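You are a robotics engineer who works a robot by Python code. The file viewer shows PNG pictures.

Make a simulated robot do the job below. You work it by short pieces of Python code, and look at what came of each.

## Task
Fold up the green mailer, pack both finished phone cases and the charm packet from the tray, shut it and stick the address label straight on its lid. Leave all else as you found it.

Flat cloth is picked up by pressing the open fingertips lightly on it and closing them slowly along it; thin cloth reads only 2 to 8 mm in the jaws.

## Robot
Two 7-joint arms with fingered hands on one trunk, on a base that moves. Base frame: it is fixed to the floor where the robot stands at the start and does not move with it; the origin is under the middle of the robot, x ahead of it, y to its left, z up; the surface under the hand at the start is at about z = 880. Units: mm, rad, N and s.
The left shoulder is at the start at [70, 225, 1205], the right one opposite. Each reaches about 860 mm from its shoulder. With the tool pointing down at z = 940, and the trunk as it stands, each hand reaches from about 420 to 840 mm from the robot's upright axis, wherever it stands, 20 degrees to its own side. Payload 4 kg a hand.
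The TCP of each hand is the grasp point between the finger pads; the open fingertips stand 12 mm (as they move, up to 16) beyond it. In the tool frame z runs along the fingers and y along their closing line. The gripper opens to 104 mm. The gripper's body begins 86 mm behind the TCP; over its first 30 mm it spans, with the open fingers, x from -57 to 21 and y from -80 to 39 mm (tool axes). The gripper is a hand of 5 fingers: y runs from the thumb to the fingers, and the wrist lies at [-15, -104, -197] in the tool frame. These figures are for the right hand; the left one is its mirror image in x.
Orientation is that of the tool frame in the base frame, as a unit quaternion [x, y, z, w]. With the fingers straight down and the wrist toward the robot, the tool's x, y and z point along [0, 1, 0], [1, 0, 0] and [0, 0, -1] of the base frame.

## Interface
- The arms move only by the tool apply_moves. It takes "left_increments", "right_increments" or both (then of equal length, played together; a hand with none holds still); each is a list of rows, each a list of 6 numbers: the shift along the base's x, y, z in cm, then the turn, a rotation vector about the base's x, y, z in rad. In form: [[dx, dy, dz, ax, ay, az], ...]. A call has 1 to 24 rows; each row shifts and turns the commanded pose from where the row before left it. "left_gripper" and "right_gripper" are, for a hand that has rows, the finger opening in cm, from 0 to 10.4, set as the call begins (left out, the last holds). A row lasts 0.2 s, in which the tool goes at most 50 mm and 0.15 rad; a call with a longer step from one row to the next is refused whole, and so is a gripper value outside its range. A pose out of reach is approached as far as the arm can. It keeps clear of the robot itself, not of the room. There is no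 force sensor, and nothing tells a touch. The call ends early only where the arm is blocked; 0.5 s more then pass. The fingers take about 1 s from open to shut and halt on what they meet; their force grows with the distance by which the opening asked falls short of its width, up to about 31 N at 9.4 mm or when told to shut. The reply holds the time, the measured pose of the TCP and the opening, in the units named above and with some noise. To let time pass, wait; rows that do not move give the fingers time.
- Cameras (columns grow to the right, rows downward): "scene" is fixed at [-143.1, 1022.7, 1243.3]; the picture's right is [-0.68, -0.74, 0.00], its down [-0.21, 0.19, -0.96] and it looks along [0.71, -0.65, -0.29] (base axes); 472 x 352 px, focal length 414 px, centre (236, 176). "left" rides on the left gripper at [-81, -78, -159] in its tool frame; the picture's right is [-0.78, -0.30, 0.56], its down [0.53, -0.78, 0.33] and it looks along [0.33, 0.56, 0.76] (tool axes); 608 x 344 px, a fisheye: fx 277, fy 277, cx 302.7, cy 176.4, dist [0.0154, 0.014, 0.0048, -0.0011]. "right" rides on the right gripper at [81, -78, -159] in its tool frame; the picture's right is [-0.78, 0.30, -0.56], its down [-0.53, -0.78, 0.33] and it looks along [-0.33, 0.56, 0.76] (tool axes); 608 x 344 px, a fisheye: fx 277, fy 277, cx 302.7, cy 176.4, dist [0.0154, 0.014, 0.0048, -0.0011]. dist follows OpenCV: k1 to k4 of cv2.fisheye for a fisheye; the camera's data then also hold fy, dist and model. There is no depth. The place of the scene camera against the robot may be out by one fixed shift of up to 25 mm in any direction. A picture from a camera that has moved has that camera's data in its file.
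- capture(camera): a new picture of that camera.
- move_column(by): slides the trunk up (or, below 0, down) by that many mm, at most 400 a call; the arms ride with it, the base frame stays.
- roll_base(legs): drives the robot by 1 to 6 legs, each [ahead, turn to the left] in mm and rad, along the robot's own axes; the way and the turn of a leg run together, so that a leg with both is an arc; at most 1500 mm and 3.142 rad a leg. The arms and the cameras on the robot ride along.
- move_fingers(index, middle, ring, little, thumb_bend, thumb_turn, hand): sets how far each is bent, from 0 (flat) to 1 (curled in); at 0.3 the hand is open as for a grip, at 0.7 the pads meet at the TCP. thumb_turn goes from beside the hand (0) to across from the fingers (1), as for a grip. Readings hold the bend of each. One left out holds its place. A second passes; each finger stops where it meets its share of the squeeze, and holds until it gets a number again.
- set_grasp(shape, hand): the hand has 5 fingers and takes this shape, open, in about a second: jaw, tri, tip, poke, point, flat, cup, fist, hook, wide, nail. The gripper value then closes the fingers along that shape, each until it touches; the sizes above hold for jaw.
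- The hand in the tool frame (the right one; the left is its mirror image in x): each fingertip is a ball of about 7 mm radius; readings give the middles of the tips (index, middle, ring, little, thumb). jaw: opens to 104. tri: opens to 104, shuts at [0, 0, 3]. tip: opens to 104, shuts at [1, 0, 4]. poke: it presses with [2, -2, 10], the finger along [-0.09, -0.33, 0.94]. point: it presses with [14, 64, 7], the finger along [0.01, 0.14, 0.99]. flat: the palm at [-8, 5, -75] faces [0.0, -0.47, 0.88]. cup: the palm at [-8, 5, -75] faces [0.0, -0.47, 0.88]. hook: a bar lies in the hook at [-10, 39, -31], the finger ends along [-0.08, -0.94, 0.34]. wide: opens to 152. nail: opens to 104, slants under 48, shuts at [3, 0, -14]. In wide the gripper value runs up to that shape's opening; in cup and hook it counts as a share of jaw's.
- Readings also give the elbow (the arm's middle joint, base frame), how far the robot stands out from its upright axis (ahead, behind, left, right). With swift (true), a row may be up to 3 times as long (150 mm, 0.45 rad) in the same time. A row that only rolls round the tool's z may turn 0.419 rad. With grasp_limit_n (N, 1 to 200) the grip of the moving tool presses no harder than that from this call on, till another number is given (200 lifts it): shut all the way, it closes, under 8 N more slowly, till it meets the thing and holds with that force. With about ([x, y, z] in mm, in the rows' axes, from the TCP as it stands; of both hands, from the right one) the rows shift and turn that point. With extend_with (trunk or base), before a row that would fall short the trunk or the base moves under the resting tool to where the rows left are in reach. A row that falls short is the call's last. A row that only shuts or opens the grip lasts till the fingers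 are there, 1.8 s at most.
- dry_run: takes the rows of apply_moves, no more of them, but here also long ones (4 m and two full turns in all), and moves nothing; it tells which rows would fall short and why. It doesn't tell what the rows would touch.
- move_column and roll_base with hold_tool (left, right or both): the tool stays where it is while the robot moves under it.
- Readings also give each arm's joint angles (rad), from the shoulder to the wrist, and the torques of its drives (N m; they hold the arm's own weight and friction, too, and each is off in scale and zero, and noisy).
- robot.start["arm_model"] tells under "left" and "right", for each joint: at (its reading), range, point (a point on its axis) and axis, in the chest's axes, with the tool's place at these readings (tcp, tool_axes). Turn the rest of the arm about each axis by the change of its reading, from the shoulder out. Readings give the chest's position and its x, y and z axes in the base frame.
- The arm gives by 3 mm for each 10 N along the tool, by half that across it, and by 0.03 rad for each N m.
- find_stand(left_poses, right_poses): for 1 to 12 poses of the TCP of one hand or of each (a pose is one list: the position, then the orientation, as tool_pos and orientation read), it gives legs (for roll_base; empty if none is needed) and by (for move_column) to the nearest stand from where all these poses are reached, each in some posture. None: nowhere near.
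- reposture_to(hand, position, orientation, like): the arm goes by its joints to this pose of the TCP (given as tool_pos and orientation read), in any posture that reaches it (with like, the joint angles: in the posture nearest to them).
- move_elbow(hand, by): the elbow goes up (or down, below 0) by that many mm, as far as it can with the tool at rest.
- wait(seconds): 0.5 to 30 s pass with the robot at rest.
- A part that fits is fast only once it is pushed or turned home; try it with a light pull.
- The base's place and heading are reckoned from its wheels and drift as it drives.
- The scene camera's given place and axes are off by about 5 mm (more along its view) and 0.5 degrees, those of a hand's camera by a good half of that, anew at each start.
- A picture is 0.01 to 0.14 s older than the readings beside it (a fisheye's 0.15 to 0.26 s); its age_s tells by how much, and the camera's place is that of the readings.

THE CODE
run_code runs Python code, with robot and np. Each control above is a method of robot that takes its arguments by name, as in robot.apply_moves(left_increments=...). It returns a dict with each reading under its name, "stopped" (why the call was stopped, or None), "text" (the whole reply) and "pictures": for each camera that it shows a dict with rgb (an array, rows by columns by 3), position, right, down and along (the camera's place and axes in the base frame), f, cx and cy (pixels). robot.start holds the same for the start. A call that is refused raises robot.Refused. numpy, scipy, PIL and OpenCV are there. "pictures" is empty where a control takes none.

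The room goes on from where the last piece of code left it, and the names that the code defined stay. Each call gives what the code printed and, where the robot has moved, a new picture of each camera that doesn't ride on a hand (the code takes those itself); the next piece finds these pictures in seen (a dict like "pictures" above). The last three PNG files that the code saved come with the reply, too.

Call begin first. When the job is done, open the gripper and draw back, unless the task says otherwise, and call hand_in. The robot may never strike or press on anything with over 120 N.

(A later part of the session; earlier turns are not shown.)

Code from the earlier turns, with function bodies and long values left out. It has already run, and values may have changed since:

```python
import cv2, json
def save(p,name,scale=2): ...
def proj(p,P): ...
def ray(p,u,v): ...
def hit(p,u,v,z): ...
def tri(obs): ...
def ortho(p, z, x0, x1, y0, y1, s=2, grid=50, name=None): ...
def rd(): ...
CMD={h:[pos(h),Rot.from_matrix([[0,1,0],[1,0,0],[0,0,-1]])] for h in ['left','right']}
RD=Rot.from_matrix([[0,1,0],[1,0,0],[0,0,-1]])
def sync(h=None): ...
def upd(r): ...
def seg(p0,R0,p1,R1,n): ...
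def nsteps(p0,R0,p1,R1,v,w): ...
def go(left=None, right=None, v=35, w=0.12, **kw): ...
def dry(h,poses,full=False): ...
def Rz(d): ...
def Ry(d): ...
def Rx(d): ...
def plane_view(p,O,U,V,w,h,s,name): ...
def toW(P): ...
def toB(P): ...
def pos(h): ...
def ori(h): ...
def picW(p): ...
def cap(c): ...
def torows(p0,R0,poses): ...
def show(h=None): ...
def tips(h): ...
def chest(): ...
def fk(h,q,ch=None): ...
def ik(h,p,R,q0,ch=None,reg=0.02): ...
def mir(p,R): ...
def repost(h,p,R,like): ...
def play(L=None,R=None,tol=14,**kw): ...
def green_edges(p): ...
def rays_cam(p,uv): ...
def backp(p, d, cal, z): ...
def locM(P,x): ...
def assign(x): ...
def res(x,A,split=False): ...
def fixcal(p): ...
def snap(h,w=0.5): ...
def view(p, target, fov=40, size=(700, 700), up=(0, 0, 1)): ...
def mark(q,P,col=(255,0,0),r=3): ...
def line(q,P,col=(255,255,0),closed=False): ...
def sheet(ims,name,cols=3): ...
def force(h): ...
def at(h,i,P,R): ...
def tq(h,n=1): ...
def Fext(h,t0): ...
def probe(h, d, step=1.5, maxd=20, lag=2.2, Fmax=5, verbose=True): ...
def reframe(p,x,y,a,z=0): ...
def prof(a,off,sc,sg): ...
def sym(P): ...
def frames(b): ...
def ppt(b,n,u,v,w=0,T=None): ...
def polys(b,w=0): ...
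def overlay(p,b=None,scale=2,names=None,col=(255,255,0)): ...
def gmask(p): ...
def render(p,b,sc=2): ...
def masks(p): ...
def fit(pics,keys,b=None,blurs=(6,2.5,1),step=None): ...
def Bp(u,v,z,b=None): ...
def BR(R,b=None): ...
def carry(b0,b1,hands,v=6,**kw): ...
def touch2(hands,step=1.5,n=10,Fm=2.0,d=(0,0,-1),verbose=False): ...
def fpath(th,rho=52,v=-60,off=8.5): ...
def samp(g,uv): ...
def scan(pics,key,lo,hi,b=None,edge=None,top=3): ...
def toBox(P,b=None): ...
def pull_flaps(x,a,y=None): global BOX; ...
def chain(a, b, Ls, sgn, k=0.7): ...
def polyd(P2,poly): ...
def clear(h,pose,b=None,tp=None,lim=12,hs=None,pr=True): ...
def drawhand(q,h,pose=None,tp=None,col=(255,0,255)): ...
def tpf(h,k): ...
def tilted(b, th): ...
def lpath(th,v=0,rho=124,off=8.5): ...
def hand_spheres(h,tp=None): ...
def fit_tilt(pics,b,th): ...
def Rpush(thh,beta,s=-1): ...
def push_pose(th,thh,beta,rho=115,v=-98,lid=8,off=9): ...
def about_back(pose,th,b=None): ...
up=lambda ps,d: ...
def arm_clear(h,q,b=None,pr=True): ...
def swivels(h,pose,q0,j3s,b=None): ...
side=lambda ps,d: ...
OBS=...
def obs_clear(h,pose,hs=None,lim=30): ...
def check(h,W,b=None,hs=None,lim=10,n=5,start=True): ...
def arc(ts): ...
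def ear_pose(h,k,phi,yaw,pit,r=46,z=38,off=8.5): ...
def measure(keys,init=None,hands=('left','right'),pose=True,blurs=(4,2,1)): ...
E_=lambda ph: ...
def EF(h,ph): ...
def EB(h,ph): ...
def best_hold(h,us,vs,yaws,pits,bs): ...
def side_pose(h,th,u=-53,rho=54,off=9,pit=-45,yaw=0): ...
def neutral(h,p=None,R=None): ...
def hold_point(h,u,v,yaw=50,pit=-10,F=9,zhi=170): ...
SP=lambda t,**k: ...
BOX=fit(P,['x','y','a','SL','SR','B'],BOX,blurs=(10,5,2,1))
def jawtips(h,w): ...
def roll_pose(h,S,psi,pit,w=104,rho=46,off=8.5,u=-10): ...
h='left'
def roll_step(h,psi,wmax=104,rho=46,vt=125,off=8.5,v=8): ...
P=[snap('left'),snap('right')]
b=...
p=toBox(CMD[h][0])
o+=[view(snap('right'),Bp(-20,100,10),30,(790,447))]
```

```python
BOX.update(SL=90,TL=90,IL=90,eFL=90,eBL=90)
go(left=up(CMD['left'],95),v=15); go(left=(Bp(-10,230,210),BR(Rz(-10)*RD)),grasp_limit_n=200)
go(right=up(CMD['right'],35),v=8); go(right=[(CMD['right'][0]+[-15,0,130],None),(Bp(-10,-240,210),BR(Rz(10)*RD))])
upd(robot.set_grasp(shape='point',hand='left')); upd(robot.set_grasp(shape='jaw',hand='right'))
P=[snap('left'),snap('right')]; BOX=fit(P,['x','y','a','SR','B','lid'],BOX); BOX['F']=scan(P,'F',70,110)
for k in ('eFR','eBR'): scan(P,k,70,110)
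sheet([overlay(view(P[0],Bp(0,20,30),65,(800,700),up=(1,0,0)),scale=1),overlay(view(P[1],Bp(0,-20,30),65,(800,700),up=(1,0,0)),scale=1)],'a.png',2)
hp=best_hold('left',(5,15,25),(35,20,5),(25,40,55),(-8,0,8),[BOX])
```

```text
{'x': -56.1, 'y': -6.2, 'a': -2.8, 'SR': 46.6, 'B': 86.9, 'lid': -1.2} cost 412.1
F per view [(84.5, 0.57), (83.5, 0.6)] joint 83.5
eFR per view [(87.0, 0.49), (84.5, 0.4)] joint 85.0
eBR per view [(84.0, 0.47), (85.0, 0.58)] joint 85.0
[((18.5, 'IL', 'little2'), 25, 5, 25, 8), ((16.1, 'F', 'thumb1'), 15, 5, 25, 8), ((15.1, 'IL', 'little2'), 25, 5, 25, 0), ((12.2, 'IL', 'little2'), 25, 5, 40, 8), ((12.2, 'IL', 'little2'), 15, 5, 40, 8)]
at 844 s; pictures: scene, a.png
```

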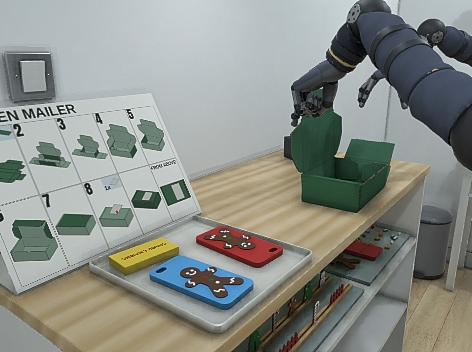

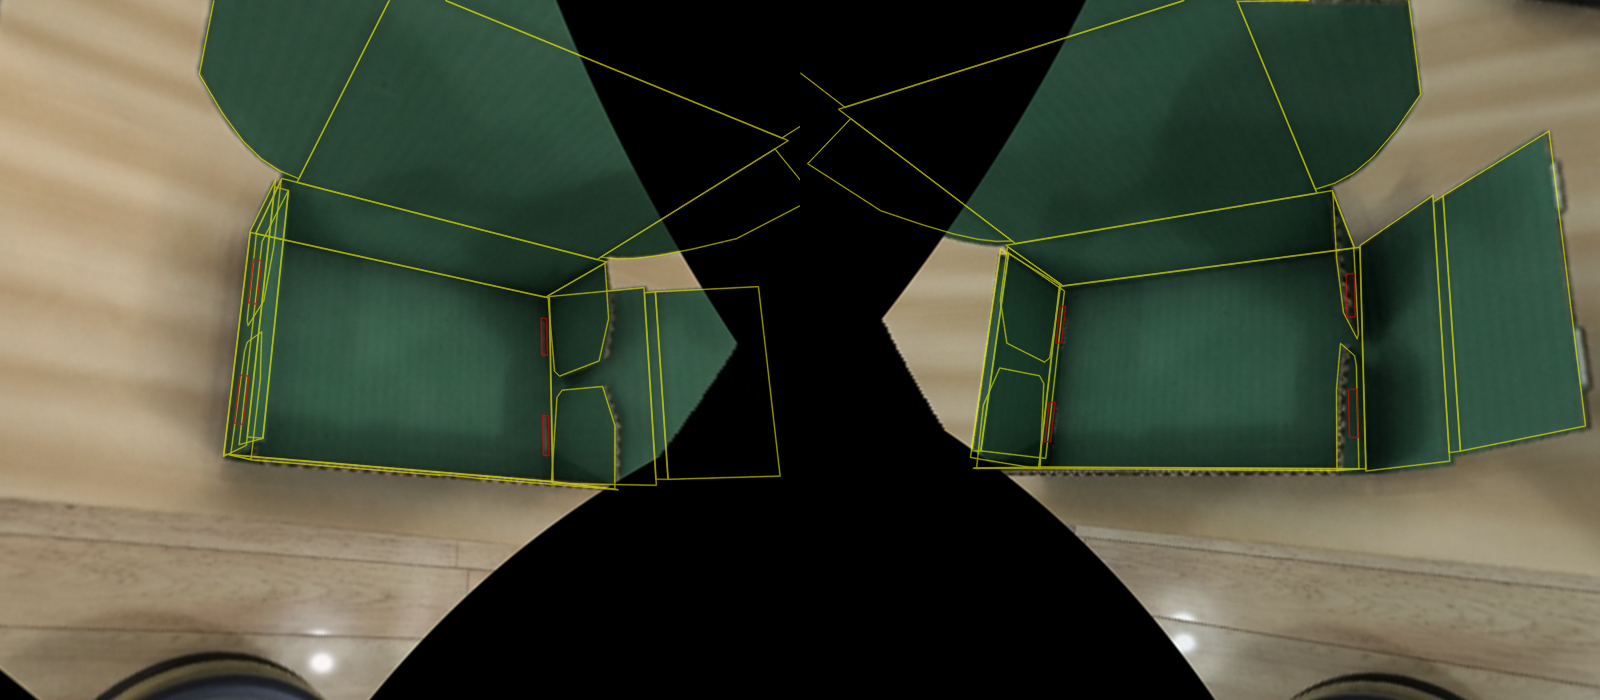

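```python
BOX.update(eFR=87,eBR=87)
hold_point('left',20,15,yaw=27,pit=8,F=9)
h='right'
ROLL=[(47,0,-30),(65,0,-24),(78,0,-18),(90,0,-12),(90,20,-10),(90,40,-8),(90,60,-5),(90,80,-2),(90,100,0)]
P0=roll_pose(h,46,0,-30,off=24)[0]
W=[(P0[0]+[0,-18,130],P0[1]),(P0[0]+[0,-18,0],P0[1]),P0]; check(h,W)
r=dry(h,W+[roll_pose(h,*a)[0] for a in ROLL]); assert 'every row' in r['text']
go(right=W[0]); go(right=W[1:],v=15)
go(right=[roll_pose(h,*a)[0] for a in ROLL[:5]],v=9)
P=[snap('left'),snap('right')]; b=roll_pose(h,*ROLL[4])[1]; o=[overlay(p,b,scale=1.3) for p in P[:2]]
go(right=[roll_pose(h,*a)[0] for a in ROLL[5:8]],v=8); show()
P=[snap('left'),snap('right')]; b=roll_pose(h,*ROLL[7])[1]; o+=[overlay(p,b,scale=1.3) for p in P[:2]]
sheet(o,'a.png',2)
```

```text
left 0 []
   left 1 []
   left 2 []
left contact: tips [ 9.3 74.3 81.2 85.1 40.7] err [1.1 0.4 4.1] F [-2.8  1.2 10.4]
   right 0 []
   right 1 [(8.7, 'table', 'thumb3')]
   right 2 [(8.0, 'IR', 'middle2'), (8.7, 'table', 'thumb3')]
every row is in reach
right fingertips at the last pose, as now bent (base frame): [[416.0, 53.0, 955.0], [432.0, 57.0, 954.0], [448.0, 62.0, 958.0], [464.0, 62.0, 977.0], [447.0, -61.0, 956.0]]
left pos [-81.1  50.   19.3] err [ 0.8 -0.2  6. ] rerr [-0.013 -0.02   0.001] open 0.0 j [ 0.69  0.46 -0.89  1.64  0.61 -1.26  0.41] elb [-343.  338.  184.]
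right pos [ -82.2 -127.    94.9] err [1.1 0.5 0.8] rerr [ 0.005 -0.003 -0.001] open 103.1 j [ 1.03  0.5  -1.02  1.31  1.61 -1.28 -1.01] elb [-343. -391.  264.]
at 870 s; pictures: scene, a.png
```

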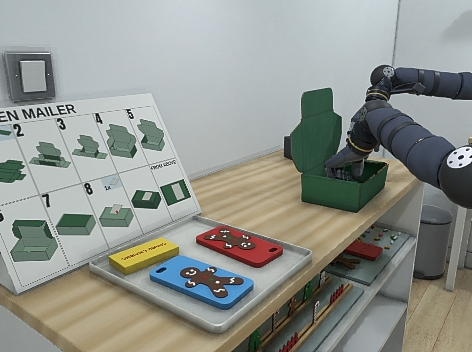

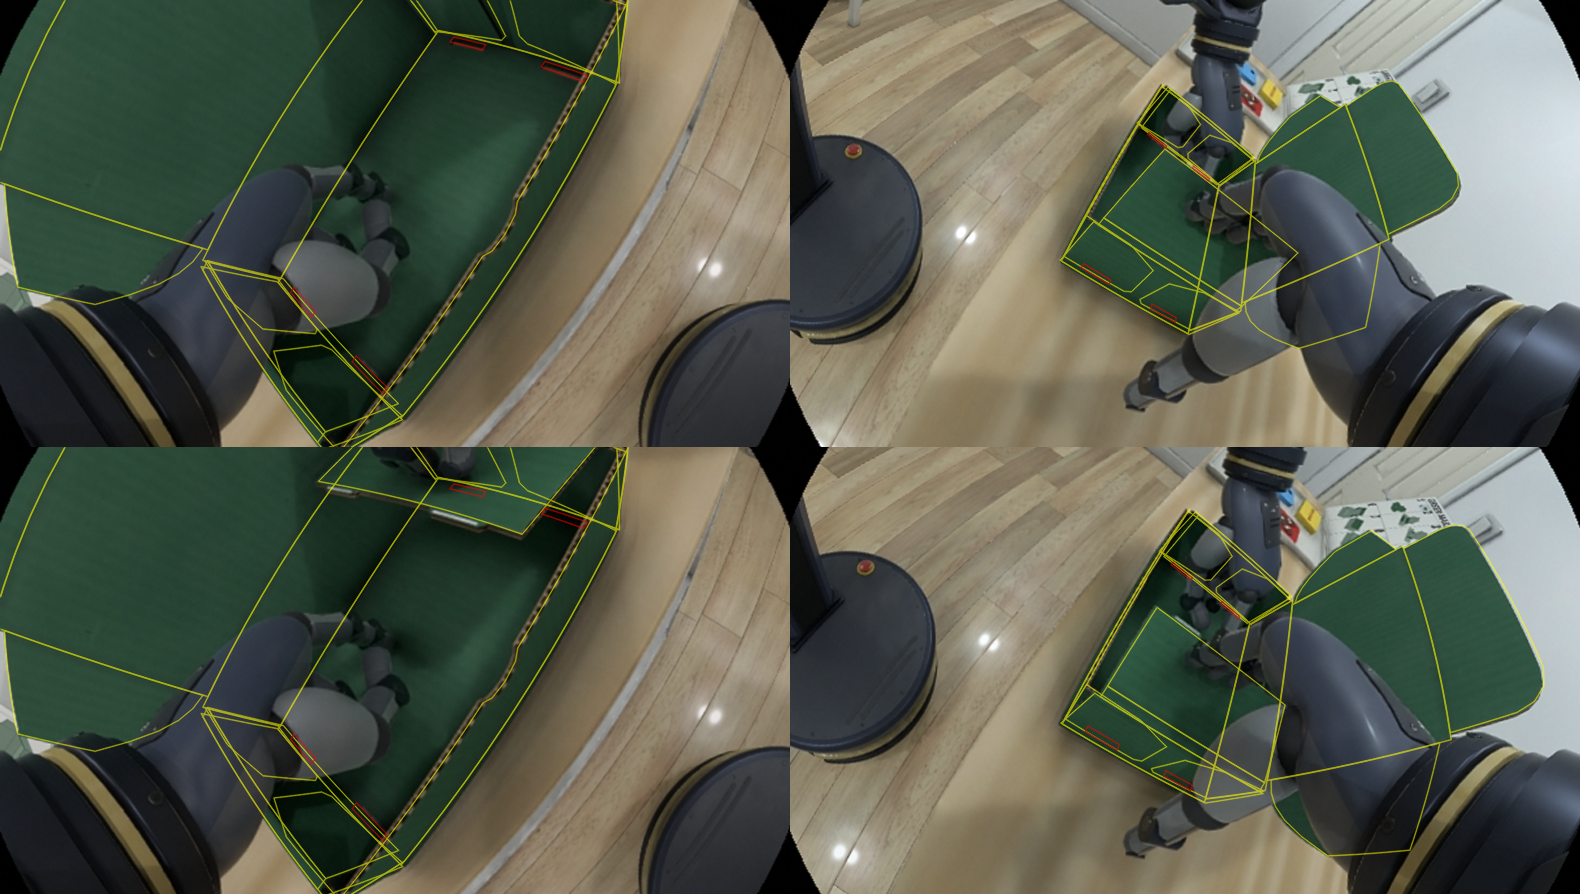

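```python
go(right=roll_step(h,100)[0],v=8)
for psi,w in ((108,90),(115,78),(122,66),(130,56),(138,None),(146,None),(154,None),(161,None),(168,None),(174,None)):
    ps,b,w=roll_step(h,psi,w,vt=124 if psi<160 else 122.5); go(right=ps,v=6,right_gripper=w/10); upd(robot.wait(seconds=0.5))
    print(psi,round(w),rd()['right_opening'],toBox(tips(h))[[1,4]].round().tolist(),(pos(h)-CMD[h][0]).round(1))
p=toBox(CMD[h][0]); go(right=(Bp(p[0],-110,24),None),v=5,right_gripper=1.0); upd(robot.wait(seconds=0.5))
print(rd()['right_opening'],toBox(tips(h))[[0,1,4]].round().tolist(),(pos(h)-CMD[h][0]).round(1))
play(R=[tuple(CMD[h])]*2,right_gripper=0,grasp_limit_n=25); upd(robot.wait(seconds=0.5))
print(rd()['right_opening'],toBox(tips(h))[[0,1,4]].round(1).tolist(),(pos(h)-CMD[h][0]).round(1))
o=[view(snap('left'),Bp(-20,-100,10),30,(790,447))]
play(R=[tuple(CMD[h])],right_gripper=2.2); go(right=(CMD[h][0]+Rz(BOX['a']).apply([0,12,0]),None),right_gripper=5.0); upd(robot.wait(seconds=0.5))
o+=[view(snap('left'),Bp(-20,-100,10),30,(790,447))]
for q in o: q['rgb']=np.clip(q['rgb'].astype(float)*1.8,0,255).astype(np.uint8)
sheet(o,'a.png',2)
```

```text
108 90 88.6 [[-9.0, -61.0, 66.0], [-20.0, -165.0, 66.0]] [ 1.1 -0.8  0.9]
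115 78 78.5 [[-10.0, -61.0, 59.0], [-21.0, -154.0, 59.0]] [-0.2  0.3  0.1]
122 66 67.1 [[-9.0, -62.0, 55.0], [-20.0, -144.0, 55.0]] [ 0.8 -0.1  1.9]
130 56 56.8 [[-9.0, -65.0, 49.0], [-21.0, -137.0, 50.0]] [ 0.2 -1.1  2.5]
138 41 41.2 [[-9.0, -68.0, 42.0], [-19.0, -122.0, 43.0]] [ 0.5 -0.5  1.2]
146 36 38.2 [[-8.0, -69.0, 39.0], [-19.0, -121.0, 41.0]] [0.6 1.4 2.6]
154 32 29.2 [[-9.0, -77.0, 35.0], [-21.0, -118.0, 36.0]] [-0.1  0.9  2.6]
161 25 24.8 [[-9.0, -82.0, 32.0], [-19.0, -120.0, 32.0]] [ 0.6 -0.8  2.1]
168 20 22.4 [[-8.0, -86.0, 32.0], [-19.0, -118.0, 32.0]] [ 0.8 -0.2  4.8]
174 15 20.9 [[-7.0, -87.0, 31.0], [-19.0, -118.0, 32.0]] [1.1 1.9 6.2]
17.0 [[-25.0, -94.0, 30.0], [-8.0, -93.0, 32.0], [-19.0, -117.0, 31.0]] [1.1 1.7 9. ]
16.8 [[-24.7, -94.3, 29.9], [-8.2, -92.9, 31.6], [-20.3, -116.3, 31.9]] [1.2 1.8 9. ]
at 890 s; pictures: scene, a.png
```

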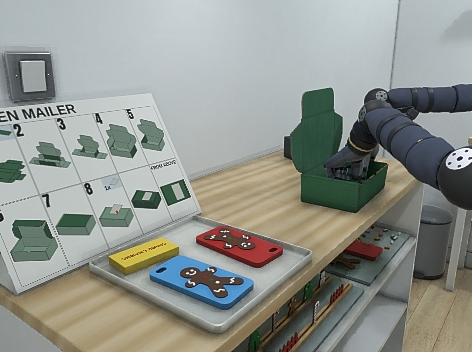

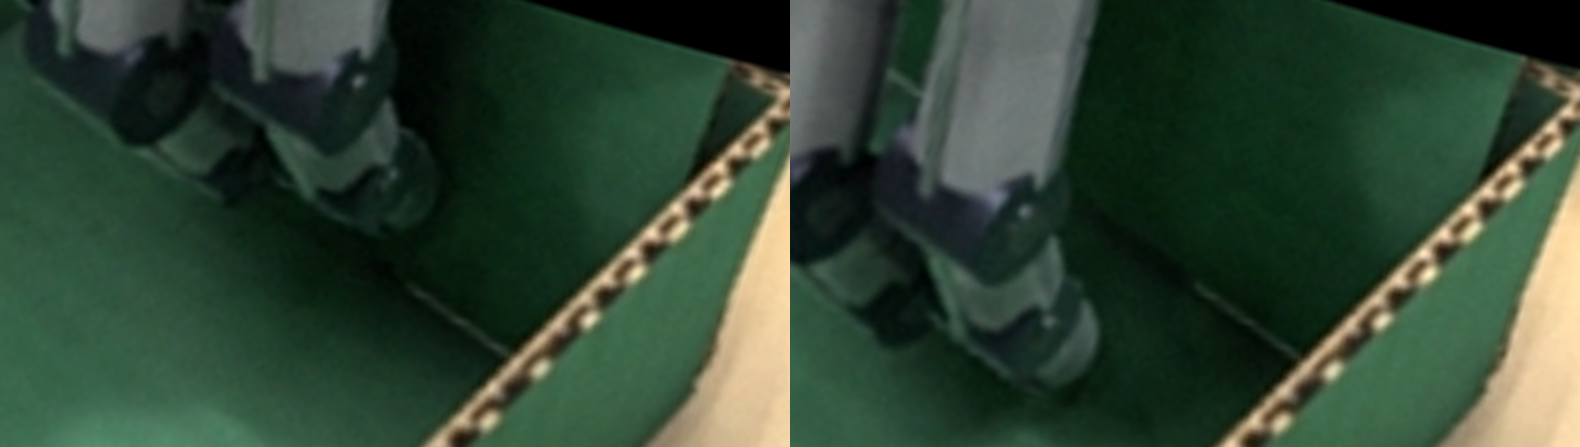

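```python
show('right'); print(toBox(tips(h))[[0,1,4]].round(1).tolist())
go(right=(Bp(p[0],-106,25),None),v=5,right_gripper=2.6); upd(robot.wait(seconds=0.5)); print((pos(h)-CMD[h][0]).round(1))
go(right=(Bp(p[0],-109,25),None),v=5,right_gripper=1.6); upd(robot.wait(seconds=0.5)); print((pos(h)-CMD[h][0]).round(1))
play(R=[tuple(CMD[h])]*2,right_gripper=0,grasp_limit_n=25); upd(robot.wait(seconds=0.5))
print(rd()['right_opening'],toBox(tips(h))[[0,1,4]].round(1).tolist(),(pos(h)-CMD[h][0]).round(1))
o=[view(snap('left'),Bp(-20,-100,10),30,(790,447))]
pr=snap('right'); o+=[view(pr,Bp(-30,-110,50),45,(790,447),up=(0,1,0))]
for q in o: q['rgb']=np.clip(q['rgb'].astype(float)*1.8,0,255).astype(np.uint8)
sheet(o,'a.png',2)
```

```text
right pos [ -80.1 -104.2   27. ] err [ 0.6 -1.   1. ] rerr [-0.002  0.     0.003] open 49.5 j [ 0.98  0.41 -1.1   1.19  1.55 -1.19 -1.06] elb [-340. -363.  241.]
[[-24.8, -66.9, 20.4], [-10.2, -67.3, 20.7], [-18.8, -132.0, 22.3]]
[ 1.5 -0.9  1.9]
[ 1.7 -0.4  1.3]
10.4 [[-23.7, -99.0, 22.4], [-7.8, -99.2, 22.4], [-18.7, -118.0, 24.5]] [ 1.9 -1.7  0.4]
at 896 s; pictures: scene, a.png
```

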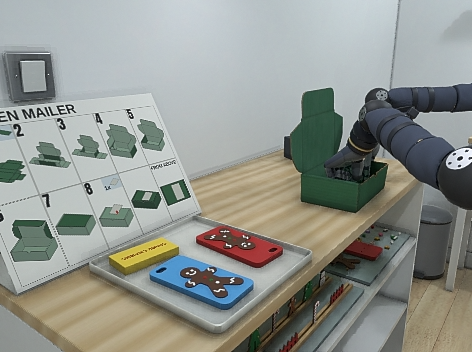

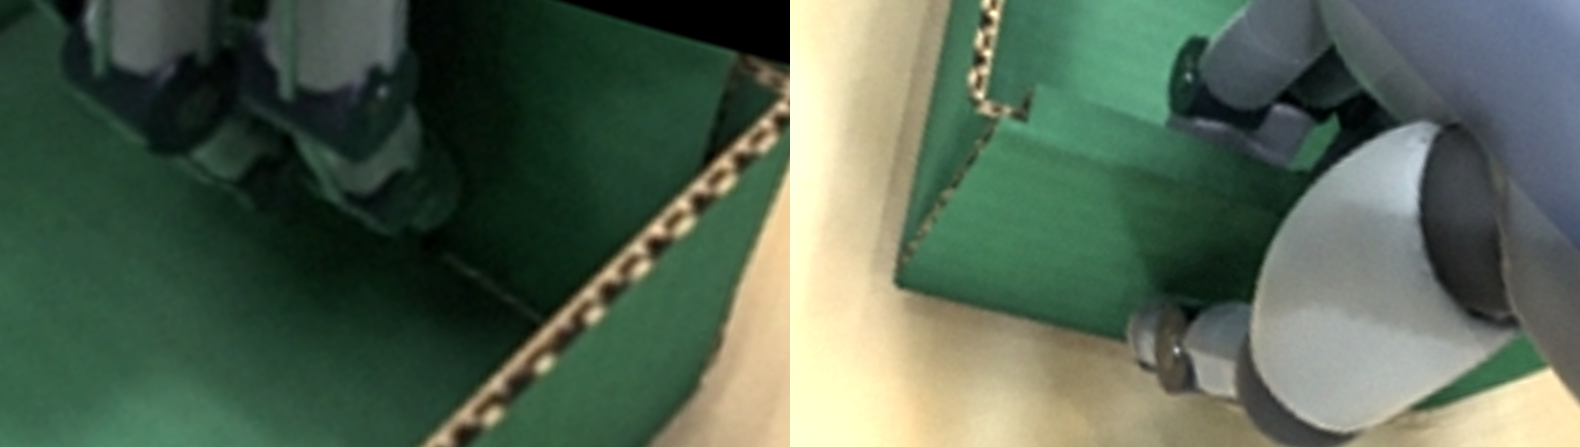

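```python
play(R=[tuple(CMD[h])],right_gripper=2.2); go(right=(CMD[h][0]+Rz(BOX['a']).apply([0,12,0]),None),right_gripper=5.0); upd(robot.wait(seconds=0.5))
o=[view(snap('left'),Bp(-20,-100,10),30,(790,447))]
BOX.update(SR=90,TR=90,IR=90,eFR=90,eBR=90)
go(right=up(CMD['right'],95),v=15); go(right=(Bp(-10,-200,170),BR(Rz(25)*Ry(5)*RD)),grasp_limit_n=200)
go(left=up(CMD['left'],35),v=8); go(left=[(CMD['left'][0]+[-15,0,130],None),(Bp(-10,200,170),BR(Rz(-25)*Ry(5)*RD))])
P=[snap('left'),snap('right')]; BOX=fit(P,['x','y','a','B','lid'],BOX); BOX['F']=scan(P,'F',70,110)
o+=[view(P[0],Bp(0,0,30),75,(790,447),up=(1,0,0))]
o+=[overlay(view(P[1],Bp(0,100,15),36,(790,447)),scale=1,names=['IL']),overlay(view(P[0],Bp(0,-100,15),36,(790,447)),scale=1,names=['IR'])]
o+=[view(P[1],Bp(0,100,15),36,(790,447)),view(P[0],Bp(0,-100,15),36,(790,447))]
for q in o: q['rgb']=np.clip(q['rgb'].astype(float)*1.8,0,255).astype(np.uint8)
sheet(o,'a.png',2)
```

```text
{'x': -51.6, 'y': -5.2, 'a': -3.1, 'B': 90.6, 'lid': -4.7} cost 162.7
F per view [(82.5, 0.72), (82.0, 0.86)] joint 82.0
at 907 s; pictures: scene, a.png
```

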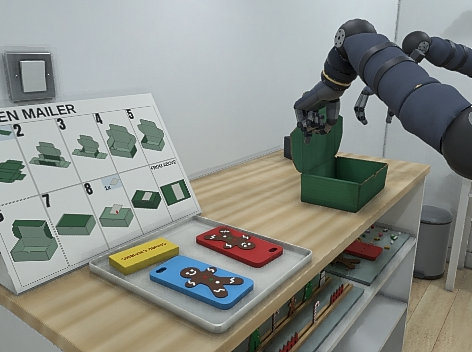

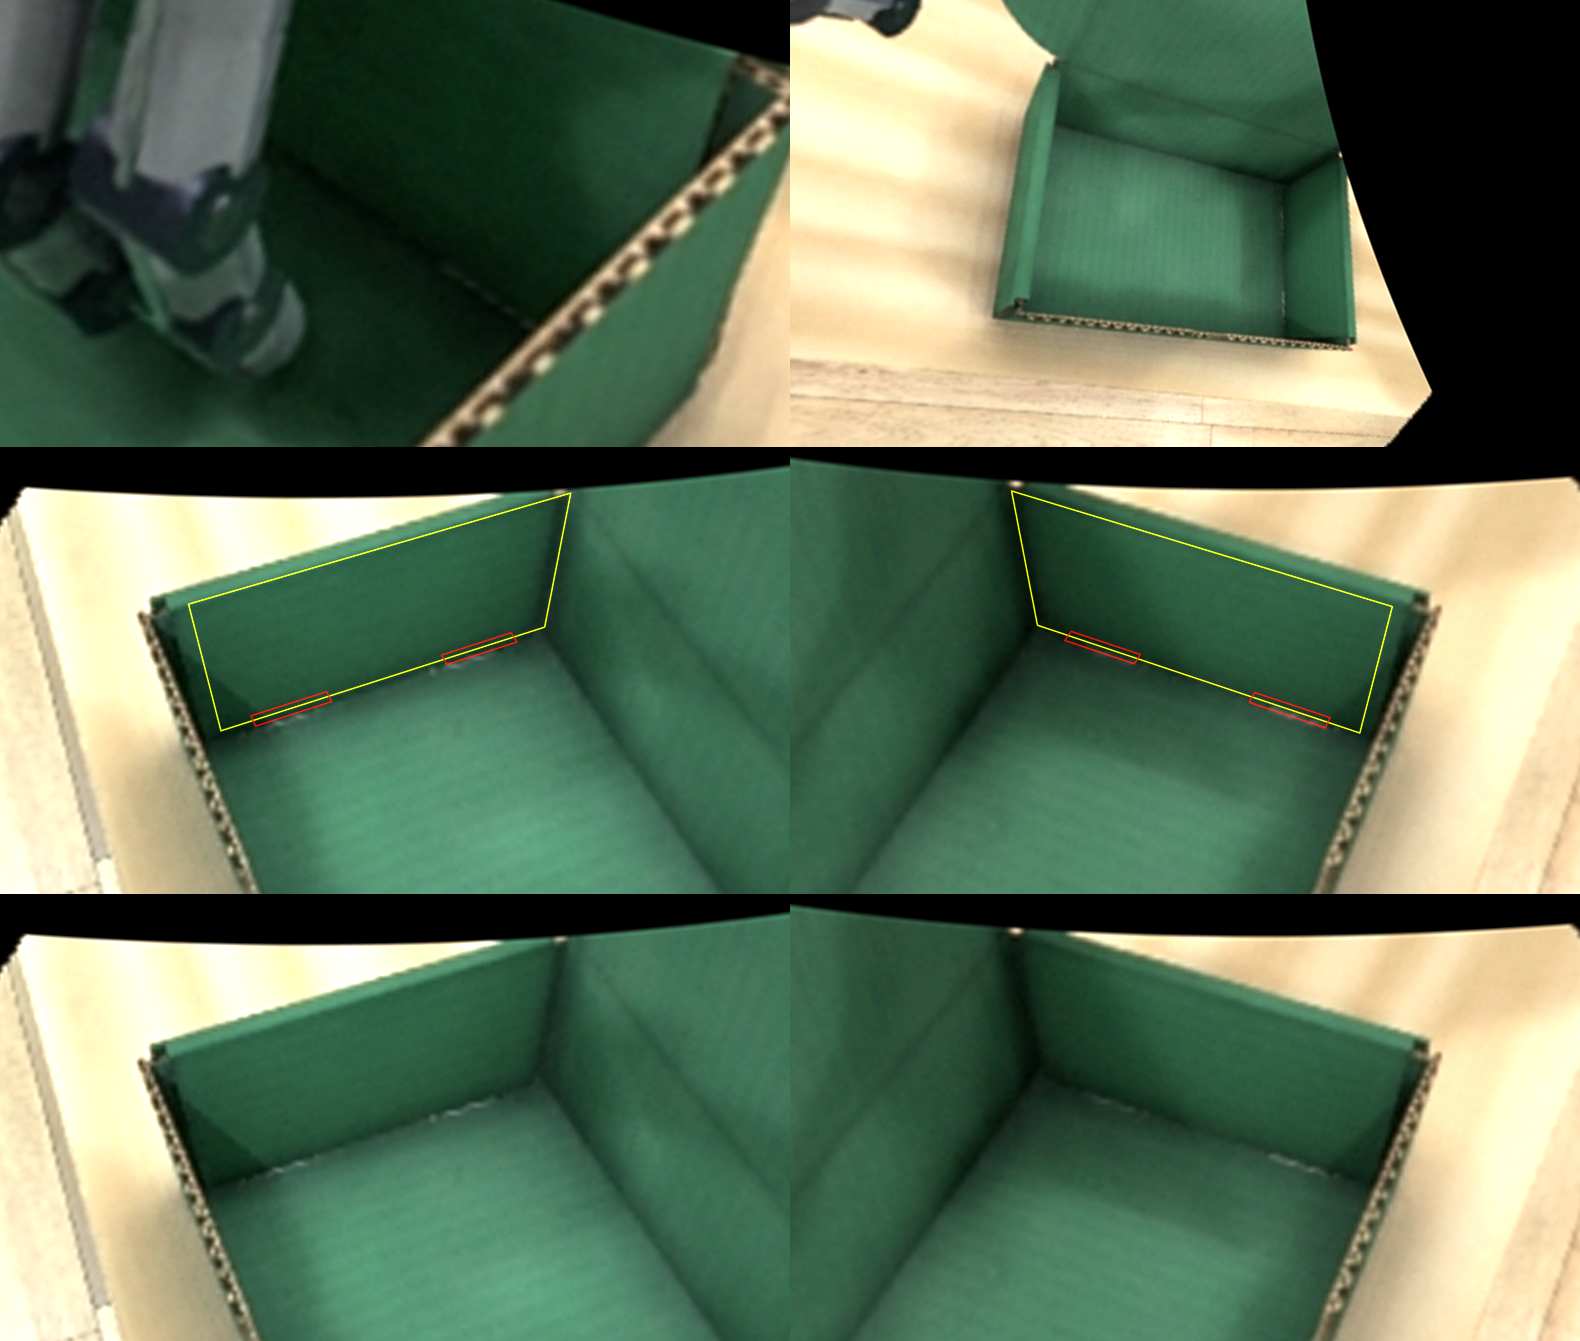

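```python
BOX.update(x=-56,y=-6,a=-3,B=87,lid=-1.2,F=85)
upd(robot.set_grasp(shape='jaw',hand='left'))
TV=[]
for ps in (((-40,420,190),Rz(10)*RD),((-40,600,160),Rz(10)*RD),((-60,690,150),Rz(0)*Ry(5)*RD)):
    check('left',[ps]); r=dry('left',[ps])
    if 'every row' not in r['text']: break
    go(left=ps); TV.append(snap('left'))
sheet([ortho(p,14,-150,230,330,680,2,grid=50) for p in TV[1:]],'a.png',2); save(TV[1],'b.png',1.6)
```

```text
left 0 []
every row is in reach
left fingertips at the last pose, as now bent (base frame): [[384.0, 553.0, 1066.0], [375.0, 567.0, 1064.0], [365.0, 580.0, 1067.0], [358.0, 594.0, 1084.0], [277.0, 507.0, 1066.0]]
   left 0 []
every row is in reach
left fingertips at the last pose, as now bent (base frame): [[336.0, 726.0, 1036.0], [329.0, 742.0, 1034.0], [323.0, 757.0, 1037.0], [314.0, 770.0, 1057.0], [228.0, 681.0, 1036.0]]
   left 0 []
every row is in reach
left fingertips at the last pose, as now bent (base frame): [[295.0, 797.0, 1021.0], [291.0, 814.0, 1019.0], [288.0, 830.0, 1022.0], [283.0, 845.0, 1042.0], [181.0, 772.0, 1031.0]]
at 915 s; pictures: scene, a.png, b.png
```

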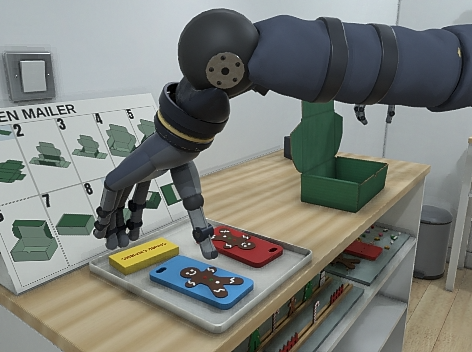

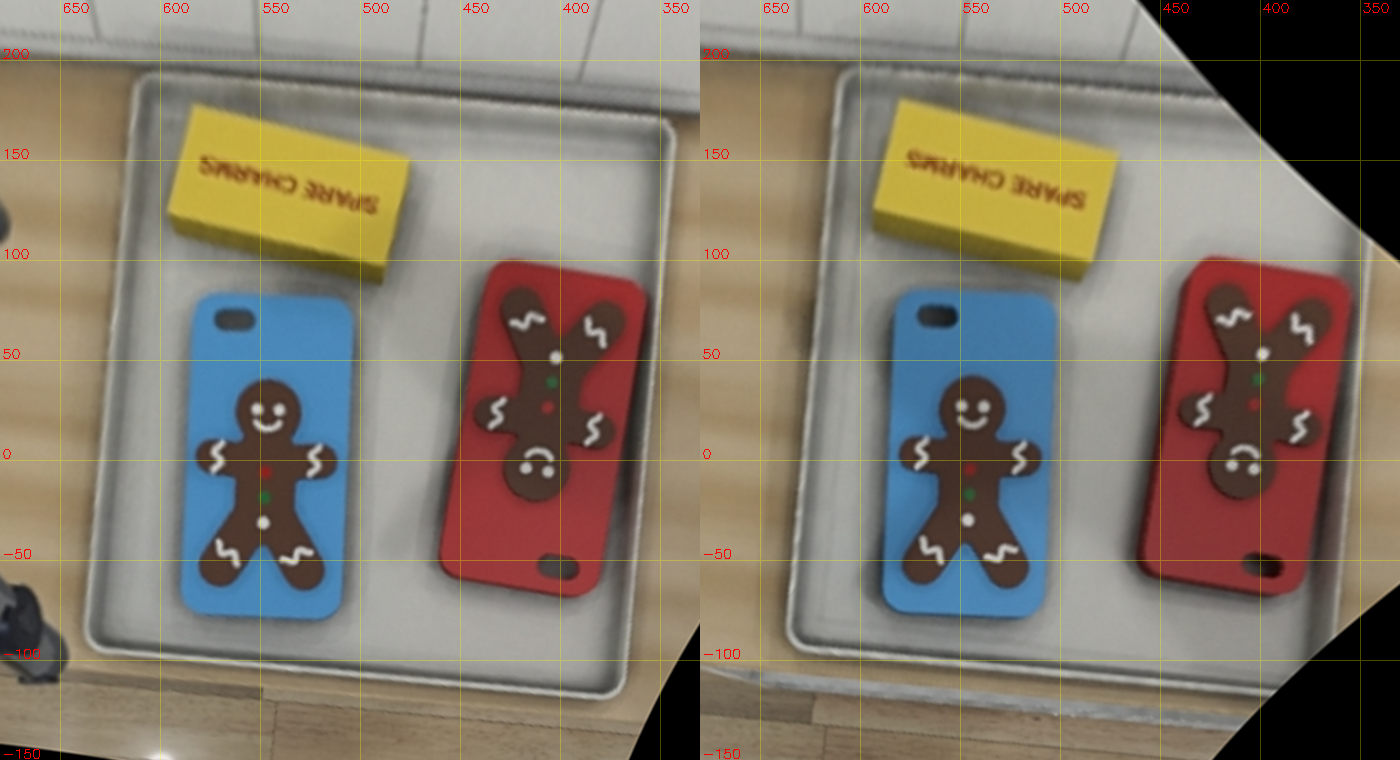

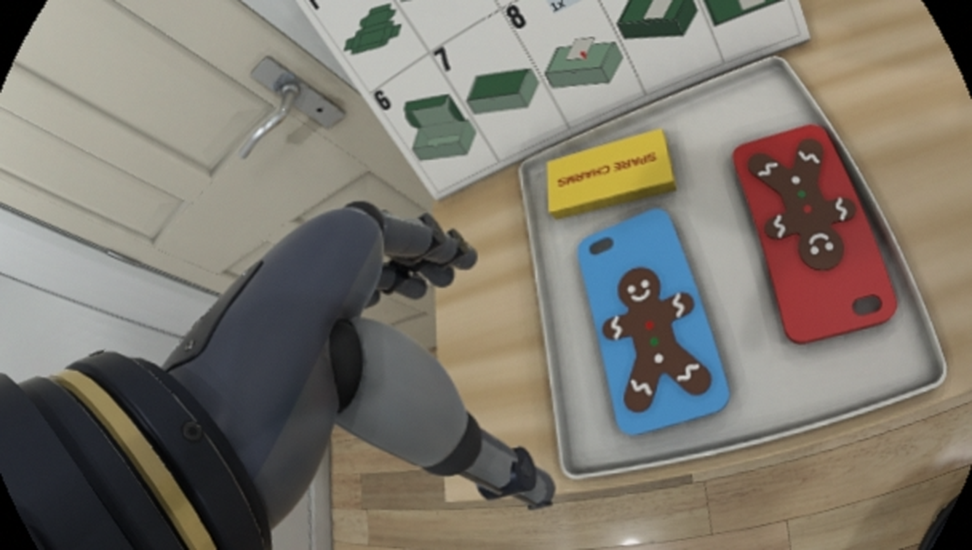

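```python
def o2w(c,r,second=False): return np.array([230-r/2,680-(c-(700 if second else 0))/2,14.])
def t2(a,b):
    return tri([(TV[1],*proj(TV[1],o2w(*a))),(TV[2],*proj(TV[2],o2w(*b,True)))])
for n,a,b in (('blue button',(263,523),(968,520)),('blue hole',(234,320),(937,316)),('red button',(556,357),(1263,354)),('red hole',(558,567),(1263,565)),
   ('pk far-left',(193,104),(901,99)),('pk far-right',(410,159),(1118,152)),('pk near-left top',(167,213),(875,208)),('pk near-right top',(386,268),(1094,262)),('pk near-right bottom',(383,285),(1085,281)),('rim near-left',(90,646),(792,643)),('rim far-left',(138,76),(843,71))):
    X,e=t2(a,b); print(n,X.round(1),np.round(e[0],1))
sc=snap('scene')
sheet([view(TV[0],(10,400,12),45,(700,700),up=(1,0,0)),view(TV[2],(10,410,12),40,(700,700),up=(0,0,1))],'a.png',2)
```

```text
blue button [-33.  547.5  21.9] 0.5
blue hole [ 67.8 562.2  19.3] 0.7
red button [ 46.7 405.5  24.1] 0.4
red hole [-54.6 403.6  21.5] 0.3
pk far-left [167.3 580.6  26.4] 0.6
pk far-right [142.1 476.3  25.5] 1.0
pk near-left top [114.8 593.   26.6] 0.7
pk near-right top [ 89.2 487.9  25.8] 0.9
pk near-right bottom [ 86.3 488.8  17.2] 0.7
rim near-left [-92.6 633.5  17.9] 0.6
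rim far-left [184.6 608.4  22.5] 0.7
at 915 s; pictures: scene, a.png
```

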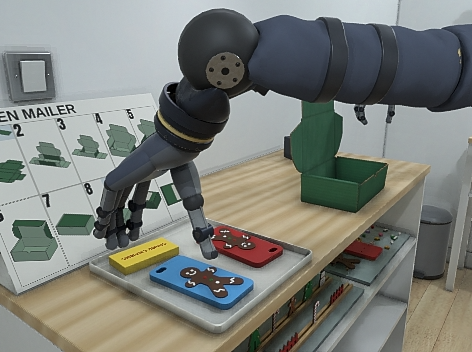

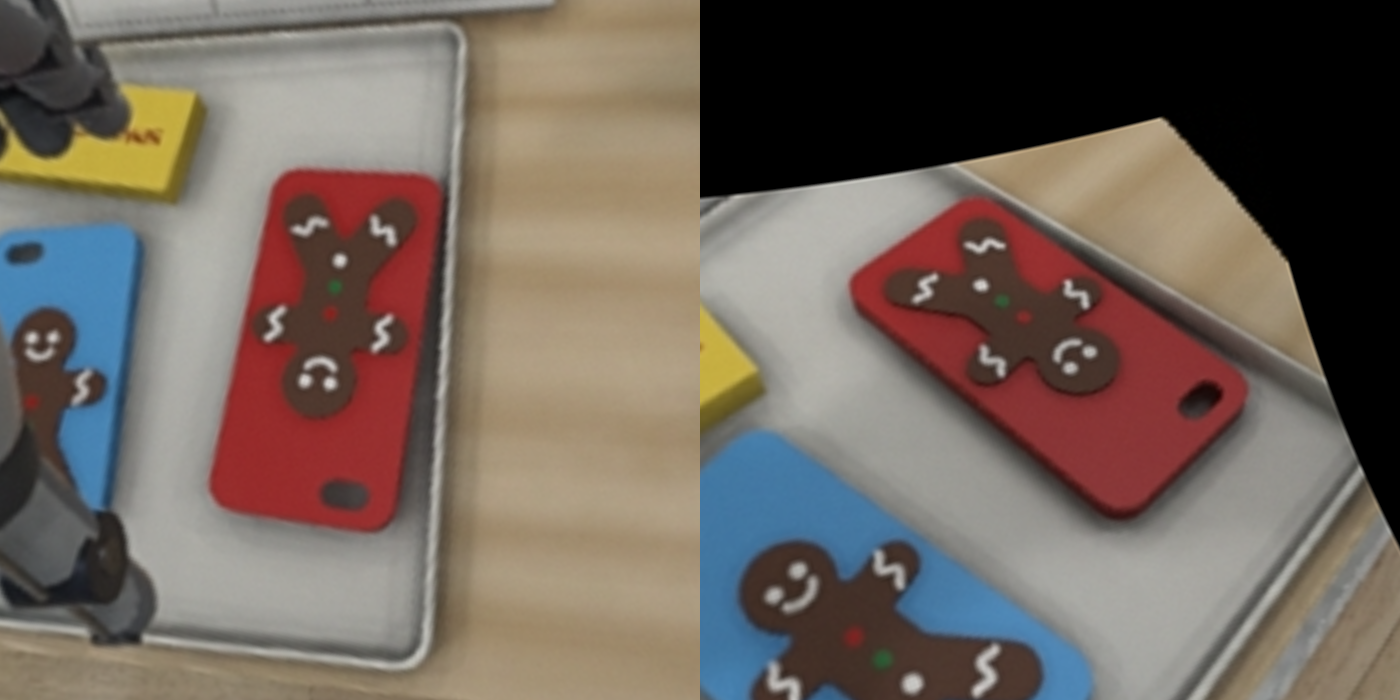

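```python
go(left=((-170,480,200),RD),right=((-150,-330,210),RD))
upd(robot.roll_base(legs=[[60,np.radians(6)],[65,0]])); upd(robot.wait(seconds=0.5)); sync(); print(chest()[0],rd()['robot x, y, heading'])
TV=[]
for ps in (((-30,610,150),Rz(10)*RD),((-20,470,150),Rz(10)*RD),((0,330,190),Rz(0)*RD)):
    check('left',[ps]); go(left=ps); TV.append(snap('left'))
def item_fit(p,kind,z):
    im=ortho(p,z,-150,230,330,680,2,grid=0).astype(int); R_,G,B_=im[...,0],im[...,1],im[...,2]
    m={'blue':(B_>R_+45)&(B_>110),'red':(R_>G+55)&(R_>B_+55),'pk':(R_>B_+70)&(G>B_+70)&(R_>150)}[kind].astype(np.uint8)
    m=cv2.morphologyEx(m,cv2.MORPH_CLOSE,np.ones((9,9)))
    cs,_=cv2.findContours(m,cv2.RETR_EXTERNAL,cv2.CHAIN_APPROX_NONE); c=max(cs,key=cv2.contourArea)[:,0,:]
    P=np.stack([230-c[:,1]/2,680-c[:,0]/2],1).astype(np.float32); (cx,cy),(w,l),a=cv2.minAreaRect(P)
    if w<l: w,l,a=l,w,a+90
    a=(a+45)%180-45
    print(kind,'c',round(cx,1),round(cy,1),'size',round(w,1),round(l,1),'long axis',round(a,1)); return np.array([cx,cy,a])
IT={'blue':item_fit(TV[0],'blue',19),'pk':item_fit(TV[0],'pk',26),'red':item_fit(TV[1],'red',20)}; item_fit(TV[0],'red',20)
sheet([ortho(TV[0],19,-150,230,330,680,2,grid=50),ortho(TV[1],19,-150,230,330,680,2,grid=50)],'a.png',2)
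```

```text
[-514.23548473    1.37340602  406.3       ] [-22.0, 2.4, 0.296]
   left 0 []
   left 0 []
   left 0 []
blue c 1.2 546.2 size 159.0 79.7 long axis -2.6
pk c 128.3 534.4 size 107.0 53.0 long axis 76.0
red c 15.8 406.4 size 157.9 79.4 long axis -9.8
red c 14.1 410.7 size 157.8 79.3 long axis -9.9
at 927 s; pictures: scene, a.png
```

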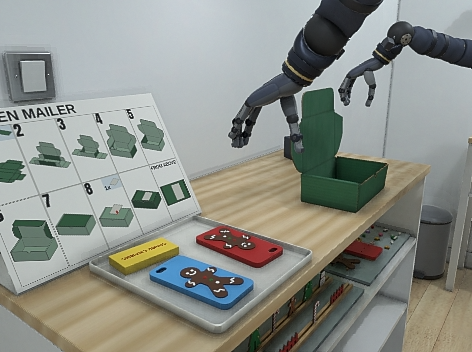

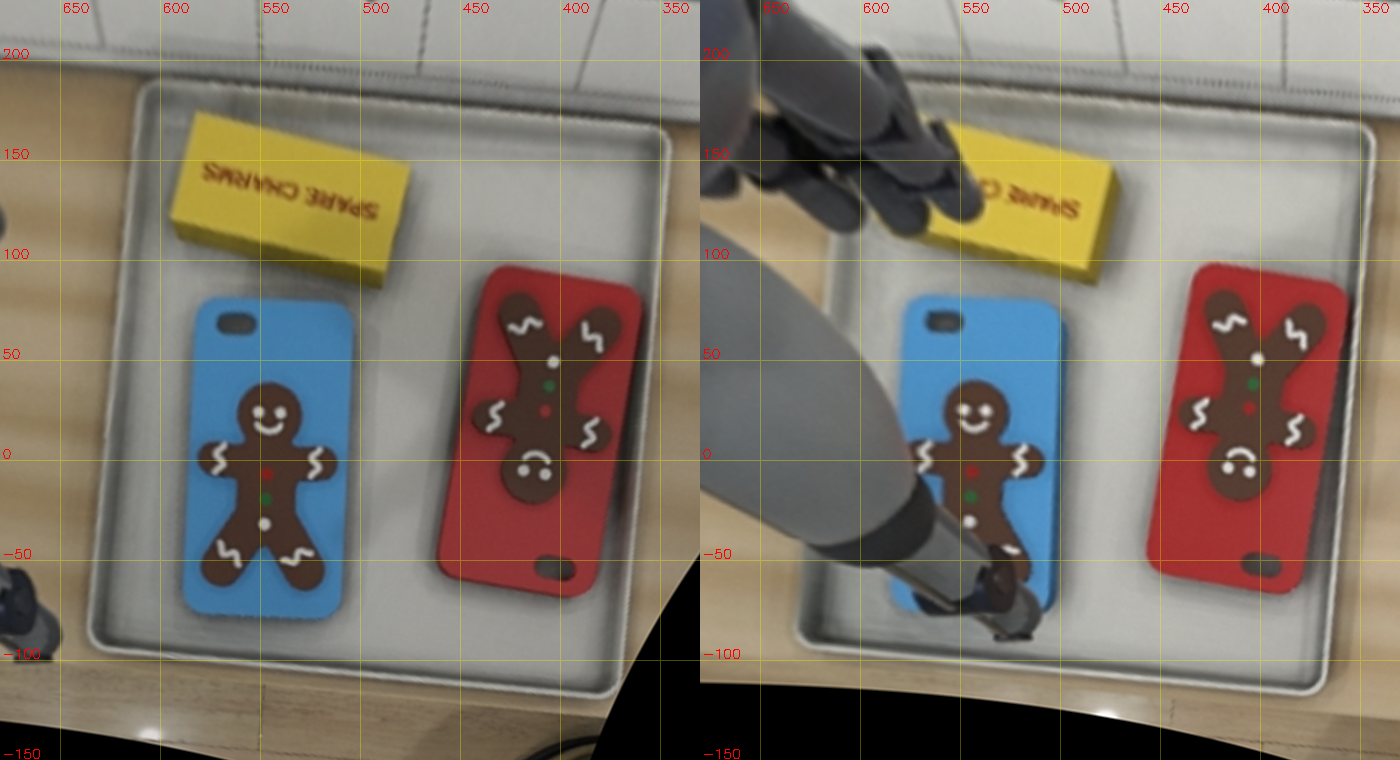

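```python
go(right=((-70,-250,200),Rz(10)*RD),left=((-60,240,200),Rz(-10)*RD))
P=[snap('left'),snap('right')]; BOX=fit(P,['x','y','a','lid'],BOX); scan(P,'F',70,110)
sheet([overlay(view(P[0],Bp(0,20,50),70,(800,700),up=(1,0,0)),scale=1),overlay(view(P[1],Bp(0,-20,50),70,(800,700),up=(1,0,0)),scale=1)],'a.png',2)
OBS['tray']=(np.array([(-95,636),(188,613),(168,345),(-118,368)],float),22)
def grasp_pose(c,yaw,z,dx=5):
    R=Rz(yaw)*Ry(1)*RD; return (np.array([c[0],c[1],z])-R.apply([dx,0,0]),R)
G=grasp_pose(IT['blue'],90+IT['blue'][2],20)
PL=grasp_pose(Bp(6,0,0),BOX['a'],20)
W=[up(G,130),G,up(G,130),(np.array([-70,330,160.]),Rz(40)*RD),(PL[0]+[-15,60,125],PL[1]),up(PL,90),PL]
dry('left',W)
for w in (84,96): clear('left',PL,tp=jawtips('left',w),lim=10)
```

```text
{'x': -52.3, 'y': -5.7, 'a': -3.0, 'lid': 0.9} cost 344.4
F per view [(83.0, 0.17), (82.5, 0.76)] joint 83.0
left hand would fall short: row 2, 5, 6, 7 (row 2: joint 1, 2 at its end (1 is at the shoulder); short by 25.0 mm and 0.0 rad; another posture of the arm reaches the last pose; with extend_with the robot looks for a place from which the rows are in reach)
left fingertips at the last pose, as now bent (base frame): [[495.0, 123.0, 896.0], [492.0, 140.0, 894.0], [489.0, 156.0, 897.0], [483.0, 171.0, 917.0], [379.0, 104.0, 898.0]]
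   left [(-1.9, 'B', 'middle1'), (-1.9, 'B', 'middle2'), (-0.5, 'B', 'middle3'), (2.1, 'B', 'ring2'), (2.1, 'B', 'ring3'), (2.7, 'lid', 'middle1'), (3.0, 'bot', 'middle3'), (3.1, 'B', 'ring1')]
   left [(-4.3, 'B', 'middle2'), (-4.3, 'B', 'middle3'), (-3.3, 'B', 'middle1'), (-0.8, 'B', 'ring2'), (-0.8, 'B', 'ring3'), (1.1, 'B', 'index3'), (1.4, 'lid', 'middle1'), (2.7, 'bot', 'middle3')]
at 929 s; pictures: scene, a.png
```

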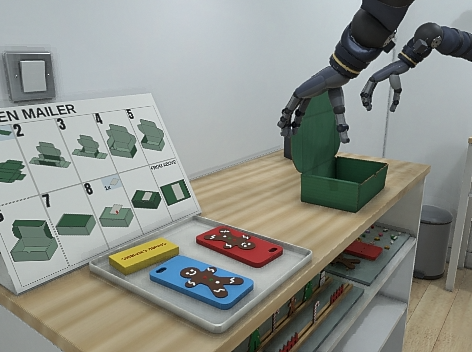

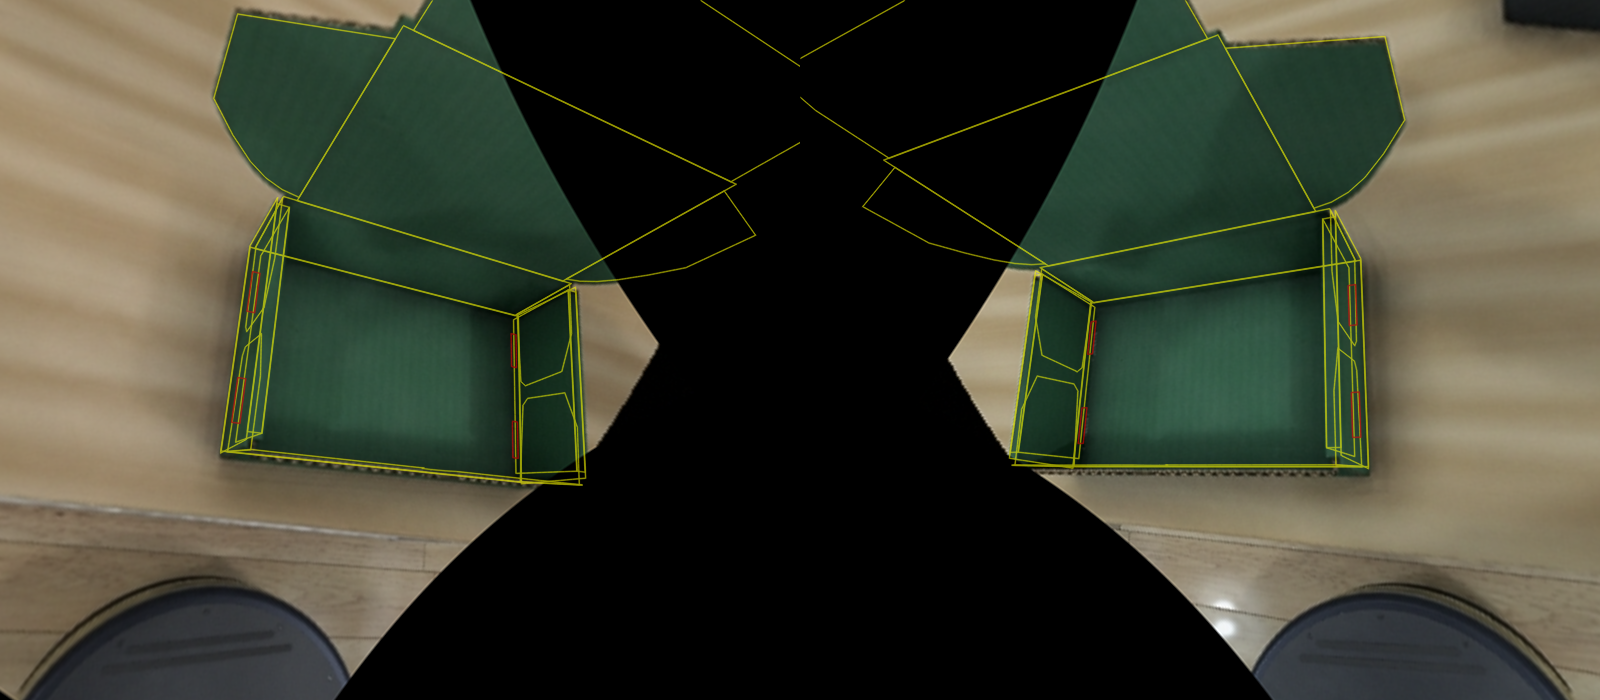

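```python
go(left=((-40,300,260),Rz(0)*RD)); neutral('left')
go(left=((-50,190,160),Rz(-25)*Ry(5)*RD),right=((-60,-200,160),Rz(25)*Ry(5)*RD))
P=[snap('left'),snap('right')]
def boxlines(q,b):
    T=frames(b)
    for s,n in ((1,'L'),(-1,'R')):
        line(q,[Bp(u,s*v,70.9,b) for u,v in ((-66,104.8),(66,104.8),(66,115.2),(-66,115.2))],(255,255,0),True)
        for t in (1,-1): line(q,[Bp(t*u,s*104.8,3.3,b) for u in (24,47)],(255,0,0))
        line(q,[Bp(u,s*115.2,0,b) for u in (-70,70)],(0,255,255))
    line(q,[ppt(b,'F',-136.8,v,0,T) for v in (-110,110)],(255,0,255))
    return q
def bright(q,g=1.7): q['rgb']=np.clip(q['rgb'].astype(float)*g,0,255).astype(np.uint8); return q
b=dict(BOX,x=-56)
sheet([boxlines(bright(view(p,Bp(0,s*108,45,b),f,(790,560),up=(0,-s,0.01))),b) for p,s,f in ((P[0],1,42),(P[1],-1,42),(P[1],1,32),(P[0],-1,32))],'a.png',2)
```

```text
q [ 0.83  1.09 -0.5   2.21  1.03 -1.63  0.77] 0.0
left pos [-40.1 300.3 261.2] err [-0.1  0.3  1.2] rerr [ 0.004 -0.002  0.006] open 100.8 j [ 0.83  1.08 -0.5   2.21  1.03 -1.64  0.77] elb [-327.  516.  307.]
at 936 s; pictures: scene, a.png
```

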